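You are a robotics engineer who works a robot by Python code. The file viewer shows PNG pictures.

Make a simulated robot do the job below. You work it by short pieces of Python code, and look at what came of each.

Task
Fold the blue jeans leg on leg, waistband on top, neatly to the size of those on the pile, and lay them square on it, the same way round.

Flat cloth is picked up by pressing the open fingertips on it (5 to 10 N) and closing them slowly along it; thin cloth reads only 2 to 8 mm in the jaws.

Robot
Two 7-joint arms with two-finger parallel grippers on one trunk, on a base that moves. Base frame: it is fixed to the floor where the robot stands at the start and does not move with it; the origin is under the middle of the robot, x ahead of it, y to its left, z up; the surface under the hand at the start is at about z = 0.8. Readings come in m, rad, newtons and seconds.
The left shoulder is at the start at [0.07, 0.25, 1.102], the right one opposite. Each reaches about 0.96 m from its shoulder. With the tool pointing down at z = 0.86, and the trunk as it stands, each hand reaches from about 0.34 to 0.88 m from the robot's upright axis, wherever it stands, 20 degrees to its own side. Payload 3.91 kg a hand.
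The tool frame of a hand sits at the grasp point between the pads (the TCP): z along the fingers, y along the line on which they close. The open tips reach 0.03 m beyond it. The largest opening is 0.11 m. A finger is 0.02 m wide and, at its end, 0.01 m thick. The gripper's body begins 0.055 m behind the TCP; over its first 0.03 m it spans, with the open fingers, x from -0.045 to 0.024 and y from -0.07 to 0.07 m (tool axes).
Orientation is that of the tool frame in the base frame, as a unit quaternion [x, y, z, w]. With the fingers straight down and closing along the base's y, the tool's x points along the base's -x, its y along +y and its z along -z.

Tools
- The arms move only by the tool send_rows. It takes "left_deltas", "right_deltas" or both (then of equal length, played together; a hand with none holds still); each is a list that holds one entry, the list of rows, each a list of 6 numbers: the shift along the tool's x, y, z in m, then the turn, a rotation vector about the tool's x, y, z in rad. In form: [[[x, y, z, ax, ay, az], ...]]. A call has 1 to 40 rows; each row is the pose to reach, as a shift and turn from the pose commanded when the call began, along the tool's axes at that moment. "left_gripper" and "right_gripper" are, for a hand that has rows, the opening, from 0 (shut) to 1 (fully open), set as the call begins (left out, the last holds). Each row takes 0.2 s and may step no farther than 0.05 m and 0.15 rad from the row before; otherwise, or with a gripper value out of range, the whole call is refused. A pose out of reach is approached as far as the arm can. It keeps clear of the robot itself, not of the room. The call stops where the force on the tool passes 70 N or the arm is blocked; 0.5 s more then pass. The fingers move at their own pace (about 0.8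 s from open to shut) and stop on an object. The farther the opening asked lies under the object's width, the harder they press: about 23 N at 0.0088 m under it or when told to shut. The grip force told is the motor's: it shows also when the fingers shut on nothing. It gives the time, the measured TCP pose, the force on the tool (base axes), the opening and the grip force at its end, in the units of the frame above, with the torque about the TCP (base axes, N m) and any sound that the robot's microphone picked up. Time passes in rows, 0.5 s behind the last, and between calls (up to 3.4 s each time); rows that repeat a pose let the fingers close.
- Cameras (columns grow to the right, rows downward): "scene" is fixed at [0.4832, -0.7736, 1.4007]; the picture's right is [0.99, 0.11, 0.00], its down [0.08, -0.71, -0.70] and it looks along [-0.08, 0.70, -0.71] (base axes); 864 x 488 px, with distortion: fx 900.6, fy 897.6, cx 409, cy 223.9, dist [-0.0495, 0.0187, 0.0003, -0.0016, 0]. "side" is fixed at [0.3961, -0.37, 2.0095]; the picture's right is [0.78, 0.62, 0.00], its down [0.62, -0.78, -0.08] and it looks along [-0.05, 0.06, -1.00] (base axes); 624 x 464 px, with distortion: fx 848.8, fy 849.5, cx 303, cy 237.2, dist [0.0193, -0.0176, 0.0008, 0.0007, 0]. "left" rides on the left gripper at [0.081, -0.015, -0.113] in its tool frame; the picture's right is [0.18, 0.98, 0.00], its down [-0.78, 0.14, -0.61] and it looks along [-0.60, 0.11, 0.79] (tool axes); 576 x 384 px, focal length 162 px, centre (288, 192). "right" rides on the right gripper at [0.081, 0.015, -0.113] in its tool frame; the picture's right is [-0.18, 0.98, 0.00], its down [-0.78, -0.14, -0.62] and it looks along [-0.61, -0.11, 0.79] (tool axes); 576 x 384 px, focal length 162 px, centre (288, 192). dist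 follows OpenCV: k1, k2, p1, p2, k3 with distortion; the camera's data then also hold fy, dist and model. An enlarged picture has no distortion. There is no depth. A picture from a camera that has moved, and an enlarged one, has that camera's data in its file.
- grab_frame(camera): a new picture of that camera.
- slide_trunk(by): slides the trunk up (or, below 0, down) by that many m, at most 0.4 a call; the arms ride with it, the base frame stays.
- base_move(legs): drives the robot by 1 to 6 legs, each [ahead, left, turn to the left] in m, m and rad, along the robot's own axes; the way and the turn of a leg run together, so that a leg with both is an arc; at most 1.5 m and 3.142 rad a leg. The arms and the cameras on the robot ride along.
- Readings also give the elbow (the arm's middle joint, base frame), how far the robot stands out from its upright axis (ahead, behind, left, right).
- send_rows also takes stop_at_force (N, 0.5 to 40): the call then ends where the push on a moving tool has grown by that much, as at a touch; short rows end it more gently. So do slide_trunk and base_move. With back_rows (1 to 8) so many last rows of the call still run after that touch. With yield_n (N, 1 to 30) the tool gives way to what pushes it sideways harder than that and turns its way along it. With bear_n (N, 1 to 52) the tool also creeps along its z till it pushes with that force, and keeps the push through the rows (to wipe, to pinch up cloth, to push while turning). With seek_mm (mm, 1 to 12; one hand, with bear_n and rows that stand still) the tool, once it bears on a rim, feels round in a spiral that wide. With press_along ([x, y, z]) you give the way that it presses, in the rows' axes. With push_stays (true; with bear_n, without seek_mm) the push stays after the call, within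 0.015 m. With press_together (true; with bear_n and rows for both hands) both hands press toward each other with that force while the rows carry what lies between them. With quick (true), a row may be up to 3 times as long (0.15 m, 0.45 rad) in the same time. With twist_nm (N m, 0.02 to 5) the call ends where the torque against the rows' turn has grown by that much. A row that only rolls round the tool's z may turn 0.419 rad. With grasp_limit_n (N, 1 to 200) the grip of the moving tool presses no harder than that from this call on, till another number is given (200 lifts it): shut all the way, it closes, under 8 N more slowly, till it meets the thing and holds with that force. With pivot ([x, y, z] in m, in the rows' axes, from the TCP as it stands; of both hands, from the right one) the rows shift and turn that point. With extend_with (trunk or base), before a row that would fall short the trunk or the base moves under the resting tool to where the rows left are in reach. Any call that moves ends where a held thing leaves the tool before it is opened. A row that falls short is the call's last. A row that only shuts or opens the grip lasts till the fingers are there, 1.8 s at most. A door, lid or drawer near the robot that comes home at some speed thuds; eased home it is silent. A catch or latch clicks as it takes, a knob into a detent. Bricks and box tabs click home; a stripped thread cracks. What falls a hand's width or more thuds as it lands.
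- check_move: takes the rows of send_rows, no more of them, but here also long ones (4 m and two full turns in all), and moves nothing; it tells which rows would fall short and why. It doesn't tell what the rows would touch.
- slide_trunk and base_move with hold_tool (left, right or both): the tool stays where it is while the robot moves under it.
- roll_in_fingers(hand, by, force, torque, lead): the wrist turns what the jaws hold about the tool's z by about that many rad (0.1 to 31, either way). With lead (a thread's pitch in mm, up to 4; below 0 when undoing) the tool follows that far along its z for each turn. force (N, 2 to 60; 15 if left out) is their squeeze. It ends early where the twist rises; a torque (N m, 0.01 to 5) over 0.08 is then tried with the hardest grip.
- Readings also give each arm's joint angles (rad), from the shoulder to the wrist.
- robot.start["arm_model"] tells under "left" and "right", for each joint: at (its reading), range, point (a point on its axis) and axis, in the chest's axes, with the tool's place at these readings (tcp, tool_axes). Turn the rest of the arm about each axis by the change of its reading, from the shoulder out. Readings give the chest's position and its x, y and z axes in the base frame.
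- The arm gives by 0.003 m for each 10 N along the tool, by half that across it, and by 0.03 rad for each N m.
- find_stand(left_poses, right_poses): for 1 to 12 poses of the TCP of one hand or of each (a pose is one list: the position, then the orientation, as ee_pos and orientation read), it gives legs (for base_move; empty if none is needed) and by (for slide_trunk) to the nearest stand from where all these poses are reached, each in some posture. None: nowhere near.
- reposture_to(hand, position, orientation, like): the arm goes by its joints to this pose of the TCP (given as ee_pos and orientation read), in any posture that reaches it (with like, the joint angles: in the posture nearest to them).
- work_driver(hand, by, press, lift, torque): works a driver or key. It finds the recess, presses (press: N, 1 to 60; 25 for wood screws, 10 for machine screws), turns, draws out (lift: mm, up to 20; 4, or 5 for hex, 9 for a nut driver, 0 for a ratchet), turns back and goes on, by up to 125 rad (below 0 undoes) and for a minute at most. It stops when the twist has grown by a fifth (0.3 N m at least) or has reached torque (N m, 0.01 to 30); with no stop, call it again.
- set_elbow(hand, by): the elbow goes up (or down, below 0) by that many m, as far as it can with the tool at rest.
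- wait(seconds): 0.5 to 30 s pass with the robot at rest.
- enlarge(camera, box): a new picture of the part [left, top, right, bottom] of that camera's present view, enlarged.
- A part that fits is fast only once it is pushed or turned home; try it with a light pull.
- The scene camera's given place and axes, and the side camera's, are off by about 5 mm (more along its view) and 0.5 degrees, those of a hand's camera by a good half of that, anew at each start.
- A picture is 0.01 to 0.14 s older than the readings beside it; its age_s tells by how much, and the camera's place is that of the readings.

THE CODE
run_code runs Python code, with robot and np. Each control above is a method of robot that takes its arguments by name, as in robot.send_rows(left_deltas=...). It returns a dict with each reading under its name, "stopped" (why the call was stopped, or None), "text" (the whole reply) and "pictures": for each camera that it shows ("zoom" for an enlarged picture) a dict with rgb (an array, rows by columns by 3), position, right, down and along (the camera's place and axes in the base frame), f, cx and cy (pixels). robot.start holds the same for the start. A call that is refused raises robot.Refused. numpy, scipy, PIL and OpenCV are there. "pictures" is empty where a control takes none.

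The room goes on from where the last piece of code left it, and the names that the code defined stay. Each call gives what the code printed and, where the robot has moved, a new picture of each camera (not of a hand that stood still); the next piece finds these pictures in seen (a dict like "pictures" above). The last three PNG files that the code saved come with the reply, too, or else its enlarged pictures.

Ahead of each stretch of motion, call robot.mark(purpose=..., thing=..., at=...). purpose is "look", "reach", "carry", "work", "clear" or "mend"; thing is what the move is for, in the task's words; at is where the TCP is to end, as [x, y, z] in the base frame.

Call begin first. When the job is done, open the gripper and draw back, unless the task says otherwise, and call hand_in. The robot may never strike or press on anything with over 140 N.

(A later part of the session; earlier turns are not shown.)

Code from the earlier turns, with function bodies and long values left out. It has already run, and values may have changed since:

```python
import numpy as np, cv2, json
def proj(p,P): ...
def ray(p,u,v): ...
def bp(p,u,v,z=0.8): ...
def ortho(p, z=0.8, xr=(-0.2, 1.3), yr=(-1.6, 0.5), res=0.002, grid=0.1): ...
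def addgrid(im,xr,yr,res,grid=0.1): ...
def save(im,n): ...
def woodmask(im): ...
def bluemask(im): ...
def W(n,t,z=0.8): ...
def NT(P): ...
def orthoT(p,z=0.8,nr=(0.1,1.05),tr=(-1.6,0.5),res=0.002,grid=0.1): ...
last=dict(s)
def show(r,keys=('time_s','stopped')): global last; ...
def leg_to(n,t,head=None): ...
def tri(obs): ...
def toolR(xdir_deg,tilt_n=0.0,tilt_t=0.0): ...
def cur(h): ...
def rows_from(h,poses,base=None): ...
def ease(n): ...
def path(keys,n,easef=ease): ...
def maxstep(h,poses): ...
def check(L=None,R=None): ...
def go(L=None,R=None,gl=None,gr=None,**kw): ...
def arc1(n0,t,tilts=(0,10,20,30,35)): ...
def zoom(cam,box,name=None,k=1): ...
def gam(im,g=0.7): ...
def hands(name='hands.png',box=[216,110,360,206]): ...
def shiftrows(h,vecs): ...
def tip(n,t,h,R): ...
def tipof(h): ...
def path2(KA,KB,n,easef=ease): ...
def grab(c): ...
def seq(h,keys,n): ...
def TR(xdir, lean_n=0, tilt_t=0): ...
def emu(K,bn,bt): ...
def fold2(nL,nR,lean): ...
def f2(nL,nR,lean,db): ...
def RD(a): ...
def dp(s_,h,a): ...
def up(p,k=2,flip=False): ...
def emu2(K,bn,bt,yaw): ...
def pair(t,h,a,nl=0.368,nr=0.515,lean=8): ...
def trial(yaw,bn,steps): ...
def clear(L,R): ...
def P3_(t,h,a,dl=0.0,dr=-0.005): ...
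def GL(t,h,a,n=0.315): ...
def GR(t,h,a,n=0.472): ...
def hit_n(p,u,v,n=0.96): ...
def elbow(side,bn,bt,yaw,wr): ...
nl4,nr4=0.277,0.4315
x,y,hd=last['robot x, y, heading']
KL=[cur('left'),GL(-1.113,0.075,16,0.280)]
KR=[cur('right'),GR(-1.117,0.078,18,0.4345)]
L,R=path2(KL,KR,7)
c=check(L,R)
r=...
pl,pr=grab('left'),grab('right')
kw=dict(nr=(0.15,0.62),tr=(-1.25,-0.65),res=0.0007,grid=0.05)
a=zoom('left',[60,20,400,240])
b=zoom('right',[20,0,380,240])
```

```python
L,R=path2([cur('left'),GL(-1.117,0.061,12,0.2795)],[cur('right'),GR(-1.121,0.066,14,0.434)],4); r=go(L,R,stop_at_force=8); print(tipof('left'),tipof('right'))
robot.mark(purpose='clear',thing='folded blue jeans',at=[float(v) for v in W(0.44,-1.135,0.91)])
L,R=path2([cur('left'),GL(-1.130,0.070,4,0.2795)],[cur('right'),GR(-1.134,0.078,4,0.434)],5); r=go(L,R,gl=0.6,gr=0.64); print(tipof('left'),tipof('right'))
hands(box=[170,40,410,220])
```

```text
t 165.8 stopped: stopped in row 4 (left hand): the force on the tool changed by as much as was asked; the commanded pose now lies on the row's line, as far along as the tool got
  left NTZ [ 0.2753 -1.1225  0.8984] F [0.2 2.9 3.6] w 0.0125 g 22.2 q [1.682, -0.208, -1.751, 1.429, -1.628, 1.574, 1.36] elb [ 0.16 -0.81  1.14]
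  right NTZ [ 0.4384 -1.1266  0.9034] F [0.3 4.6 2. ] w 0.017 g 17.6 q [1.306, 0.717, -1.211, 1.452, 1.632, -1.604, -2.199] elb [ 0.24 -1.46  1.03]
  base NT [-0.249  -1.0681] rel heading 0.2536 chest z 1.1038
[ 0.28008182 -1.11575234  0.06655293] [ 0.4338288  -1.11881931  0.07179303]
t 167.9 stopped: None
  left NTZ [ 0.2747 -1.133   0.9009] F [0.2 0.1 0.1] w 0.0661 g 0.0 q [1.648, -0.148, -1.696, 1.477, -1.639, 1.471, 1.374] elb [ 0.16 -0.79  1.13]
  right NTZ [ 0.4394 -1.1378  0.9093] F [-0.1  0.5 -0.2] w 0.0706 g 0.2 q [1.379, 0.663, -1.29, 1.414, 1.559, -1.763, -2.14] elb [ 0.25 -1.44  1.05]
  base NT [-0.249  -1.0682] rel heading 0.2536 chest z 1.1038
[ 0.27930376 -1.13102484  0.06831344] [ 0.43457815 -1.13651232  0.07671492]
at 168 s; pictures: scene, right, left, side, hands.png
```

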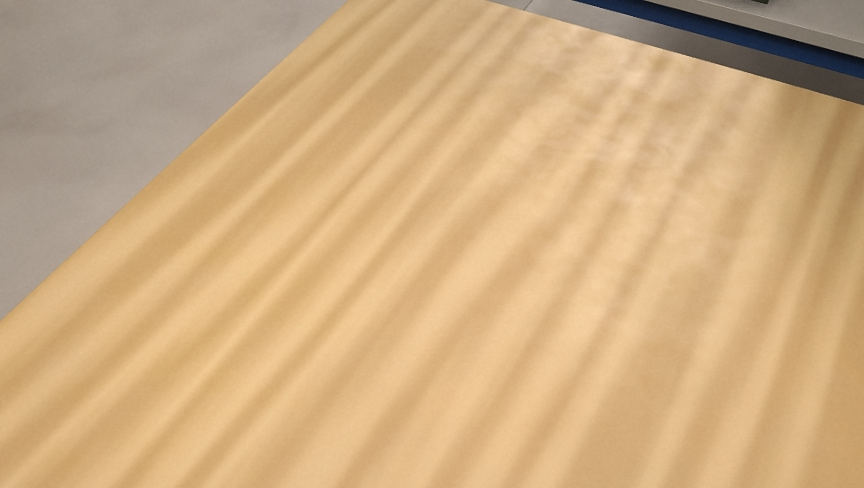

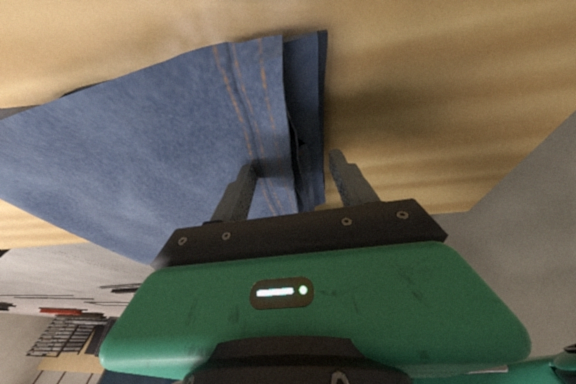

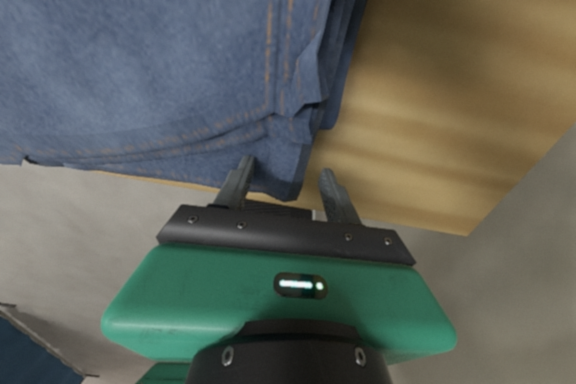

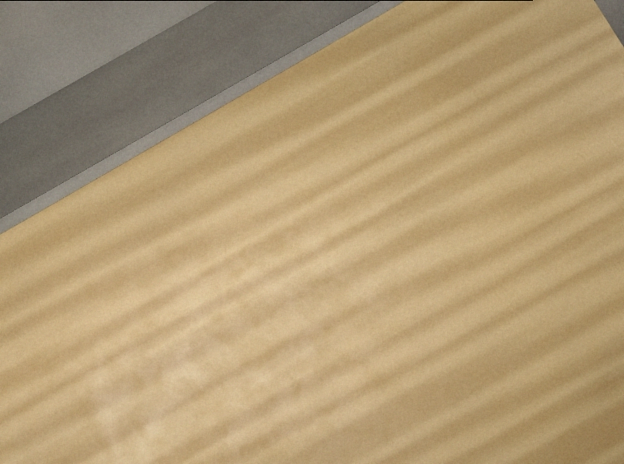

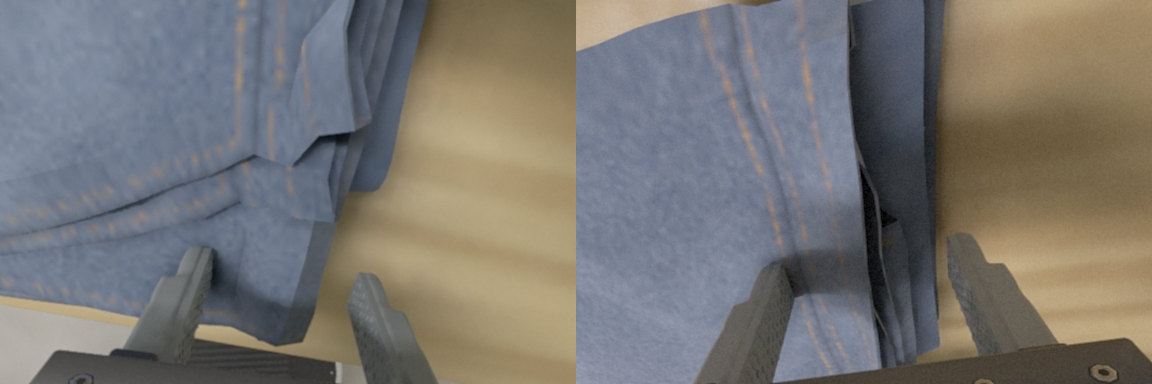

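```python
KL=[cur('left'),GL(-1.122,0.125,2,0.2795),tip(0.29,-0.95,0.24,TR(0,4,0)),tip(0.32,-0.76,0.27,TR(0,0,0))]
KR=[cur('right'),GR(-1.128,0.135,2,0.436),tip(0.45,-1.06,0.25,TR(0,-4,0)),tip(0.46,-0.98,0.29,TR(0,0,0))]
L,R=path2(KL,KR,17); print(clear(L,R),maxstep('left',L),maxstep('right',R)); c=check(L,R)
robot.mark(purpose='clear',thing='folded blue jeans',at=[float(v) for v in KR[-1][0]])
if 'every row' in c['text']:
    r=go(L,R,gl=1,gr=1)
    pl,pr=grab('left'),grab('right')
    zr=zoom('right',[150,20,440,214],'z1.png',2)
    zl=zoom('left',[270,30,540,210],'z2.png',2)
    kw=dict(nr=(0.17,0.6),tr=(-1.25,-0.72),res=0.0005,grid=0.05)
    save(gam(orthoT(zr,z=0.875,**kw)),'o.png')
```

```text
0.026 (np.float64(0.0524), 0.021) (np.float64(0.0296), 0.021)
every row is in reach
Traceback (most recent call last):
  File "code78", line 7, in <module>
    r=go(L,R,gl=1,gr=1)
  File "code9", line 38, in go
    r=robot.send_rows(**kw); show(r); return r
Refused: row 8 steps farther than a row can; nothing moved
at 168 s; pictures: scene, side
```

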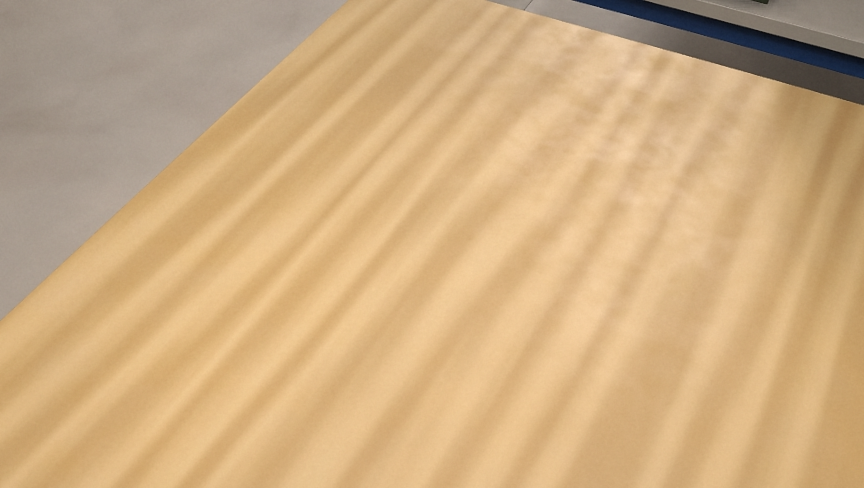

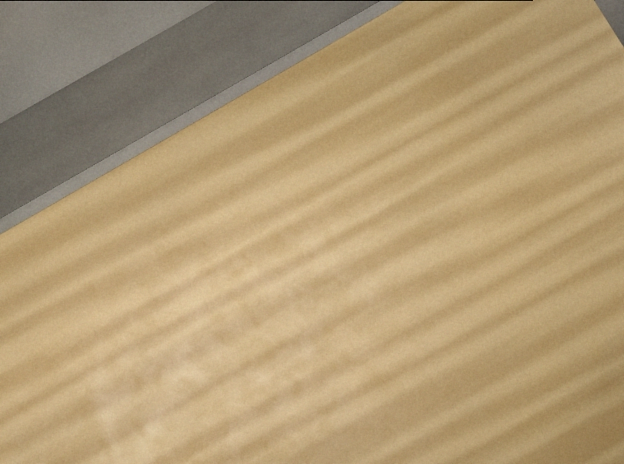

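```python
L,R=path2(KL,KR,20); print(maxstep('left',L),maxstep('right',R))
r=go(L,R)
pl,pr=grab('left'),grab('right')
zr=zoom('right',[150,20,440,214],'z1.png',2)
zl=zoom('left',[270,30,540,210],'z2.png',2)
kw=dict(nr=(0.17,0.6),tr=(-1.25,-0.72),res=0.0005,grid=0.05)
save(gam(orthoT(zr,z=0.875,**kw)),'o.png')
```

```text
(np.float64(0.045), 0.018) (np.float64(0.0255), 0.018)
t 173.1 stopped: None
  left NTZ [ 0.3203 -0.7579  1.1021] F [0.1 0.  0.3] w 0.0661 g 0.0 q [1.866, 0.543, -1.538, 1.456, -1.328, 1.78, 0.688] elb [ 0.04 -0.54  1.21]
  right NTZ [ 0.4584 -0.9788  1.1231] F [-0.3  0.2 -0.3] w 0.0706 g 0.0 q [1.852, 0.251, -1.511, 1.009, 1.74, -1.826, -2.105] elb [ 0.27 -1.28  1.21]
  base NT [-0.249  -1.0682] rel heading 0.2536 chest z 1.1039
at 173 s; pictures: scene, right, left, side, z1.png, z2.png, o.png
```

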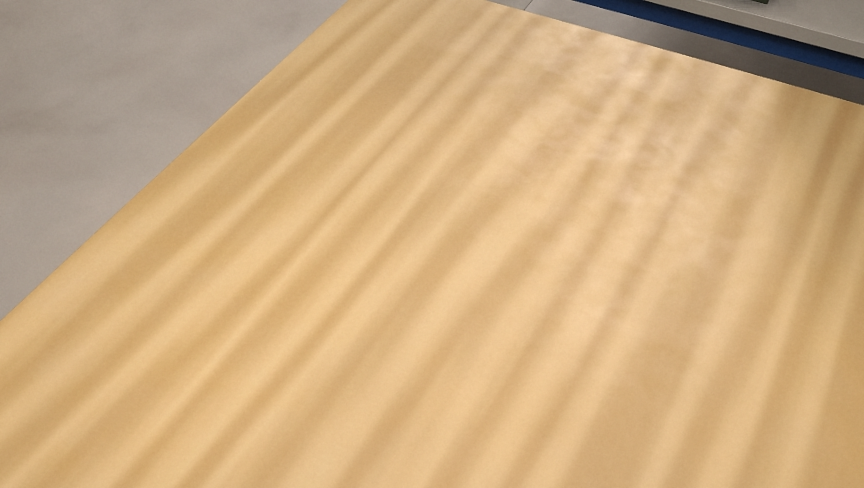

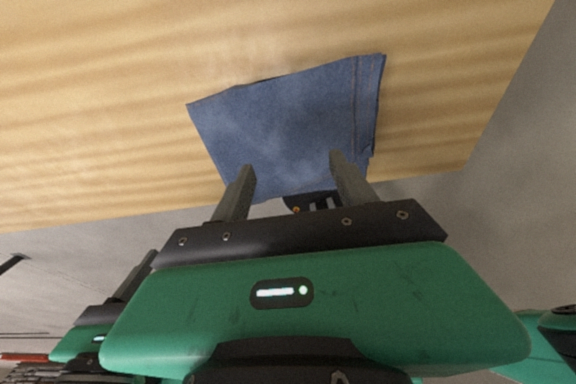

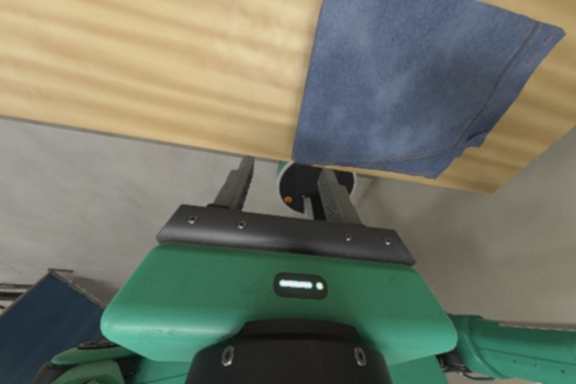

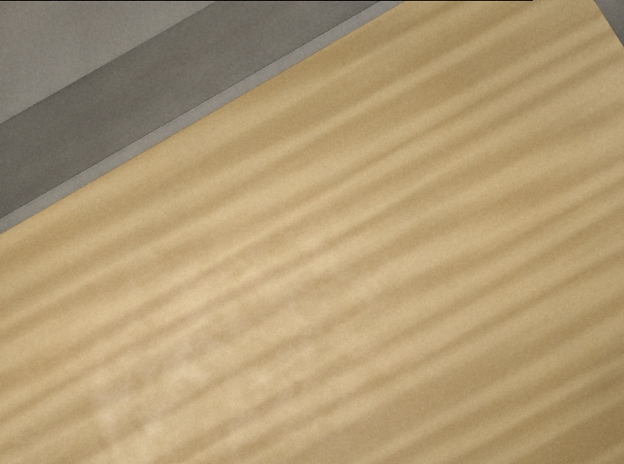

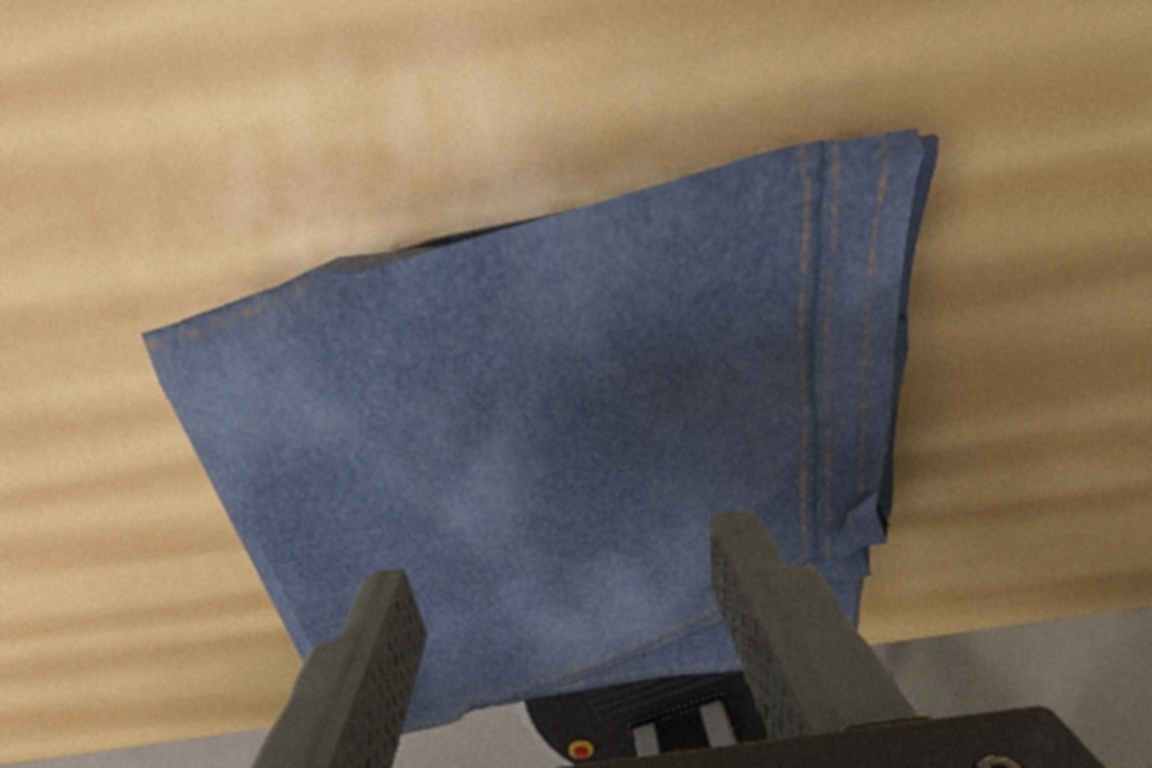

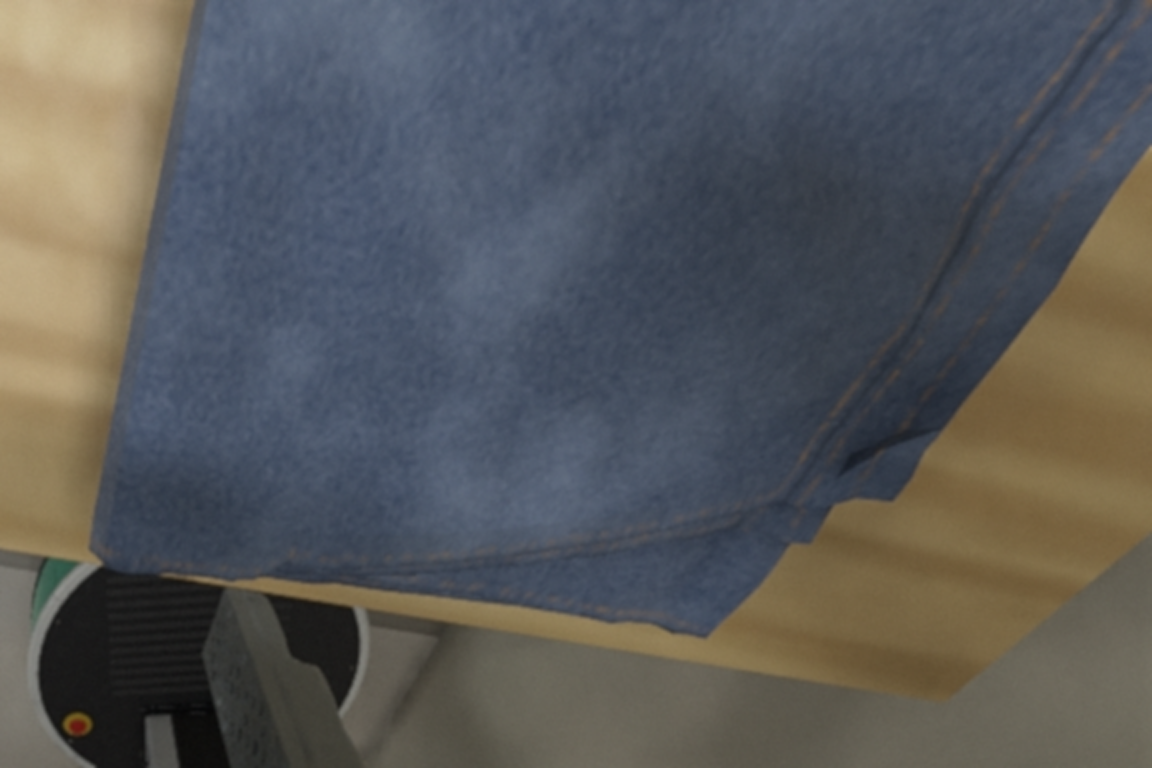

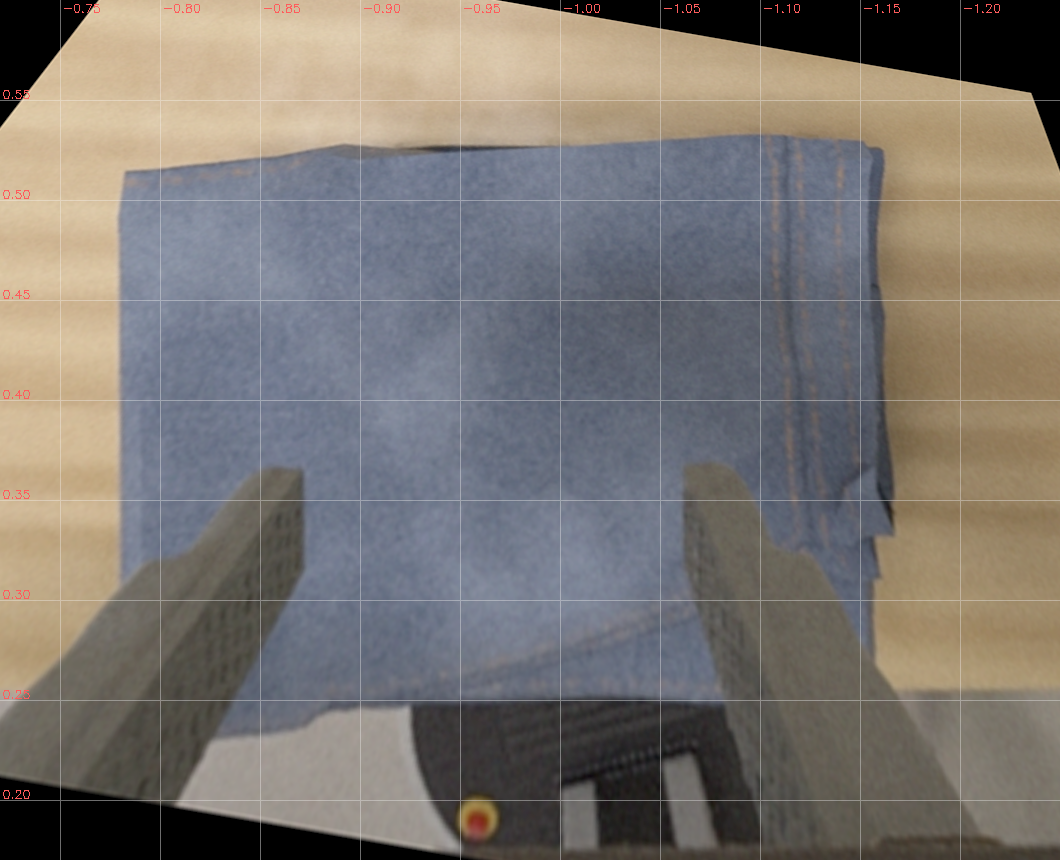

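```python
kw=dict(nr=(0.17,0.6),tr=(-1.25,-0.72),res=0.0005,grid=0.05)
im=gam(orthoT(pl,z=0.875,**kw))
pile=np.array([(0.235,-0.794),(0.49,-0.794),(0.505,-0.92),(0.515,-1.168),(0.323,-1.168),(0.315,-1.14),(0.257,-1.14),(0.235,-0.794)])
px=np.stack([(kw['tr'][1]-pile[:,1])/kw['res'],(kw['nr'][1]-pile[:,0])/kw['res']],1).astype(np.int32)
cv2.polylines(im,[px],False,(255,255,0),1); save(im,'o.png')
print('wb kink corner',tri([(zr,886/2,543/2),(zl,893/2,499/2)]))
print('wb lower corner',tri([(zr,869/2,574/2),(zl,811/2,542/2)]))
print('left edge',[np.round(NT(bp(zl,u/2,v/2,0.868)),3) for u,v in((197,0),(140,285),(91,545))])
```

```text
wb kink corner (array([ 0.3408, -1.1596,  0.8932]), array([0.001, 0.001]))
wb lower corner (array([ 0.3092, -1.1613,  0.8745]), array([0.0015, 0.0015]))
left edge [array([ 0.45 , -0.779,  0.868]), array([ 0.36 , -0.779,  0.868]), array([ 0.235, -0.782,  0.868])]
at 173 s; pictures: o.png
```

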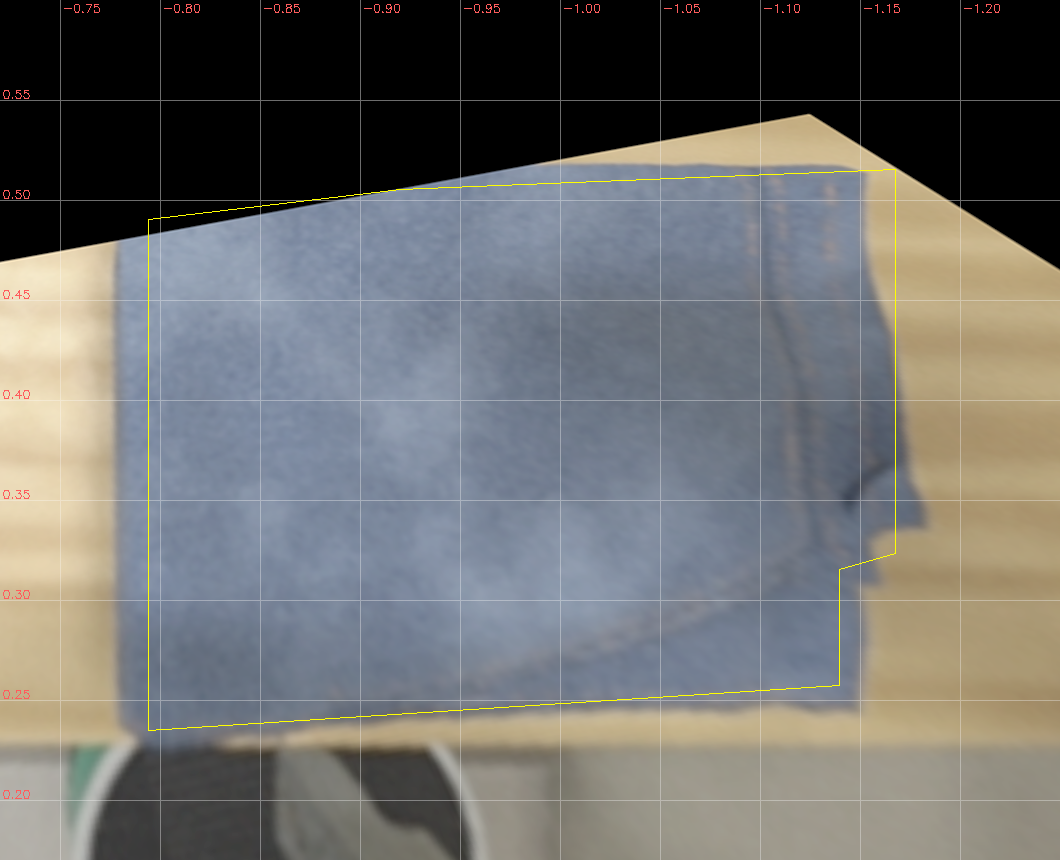

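Request:
hand_in()

```text
Handed in.
```

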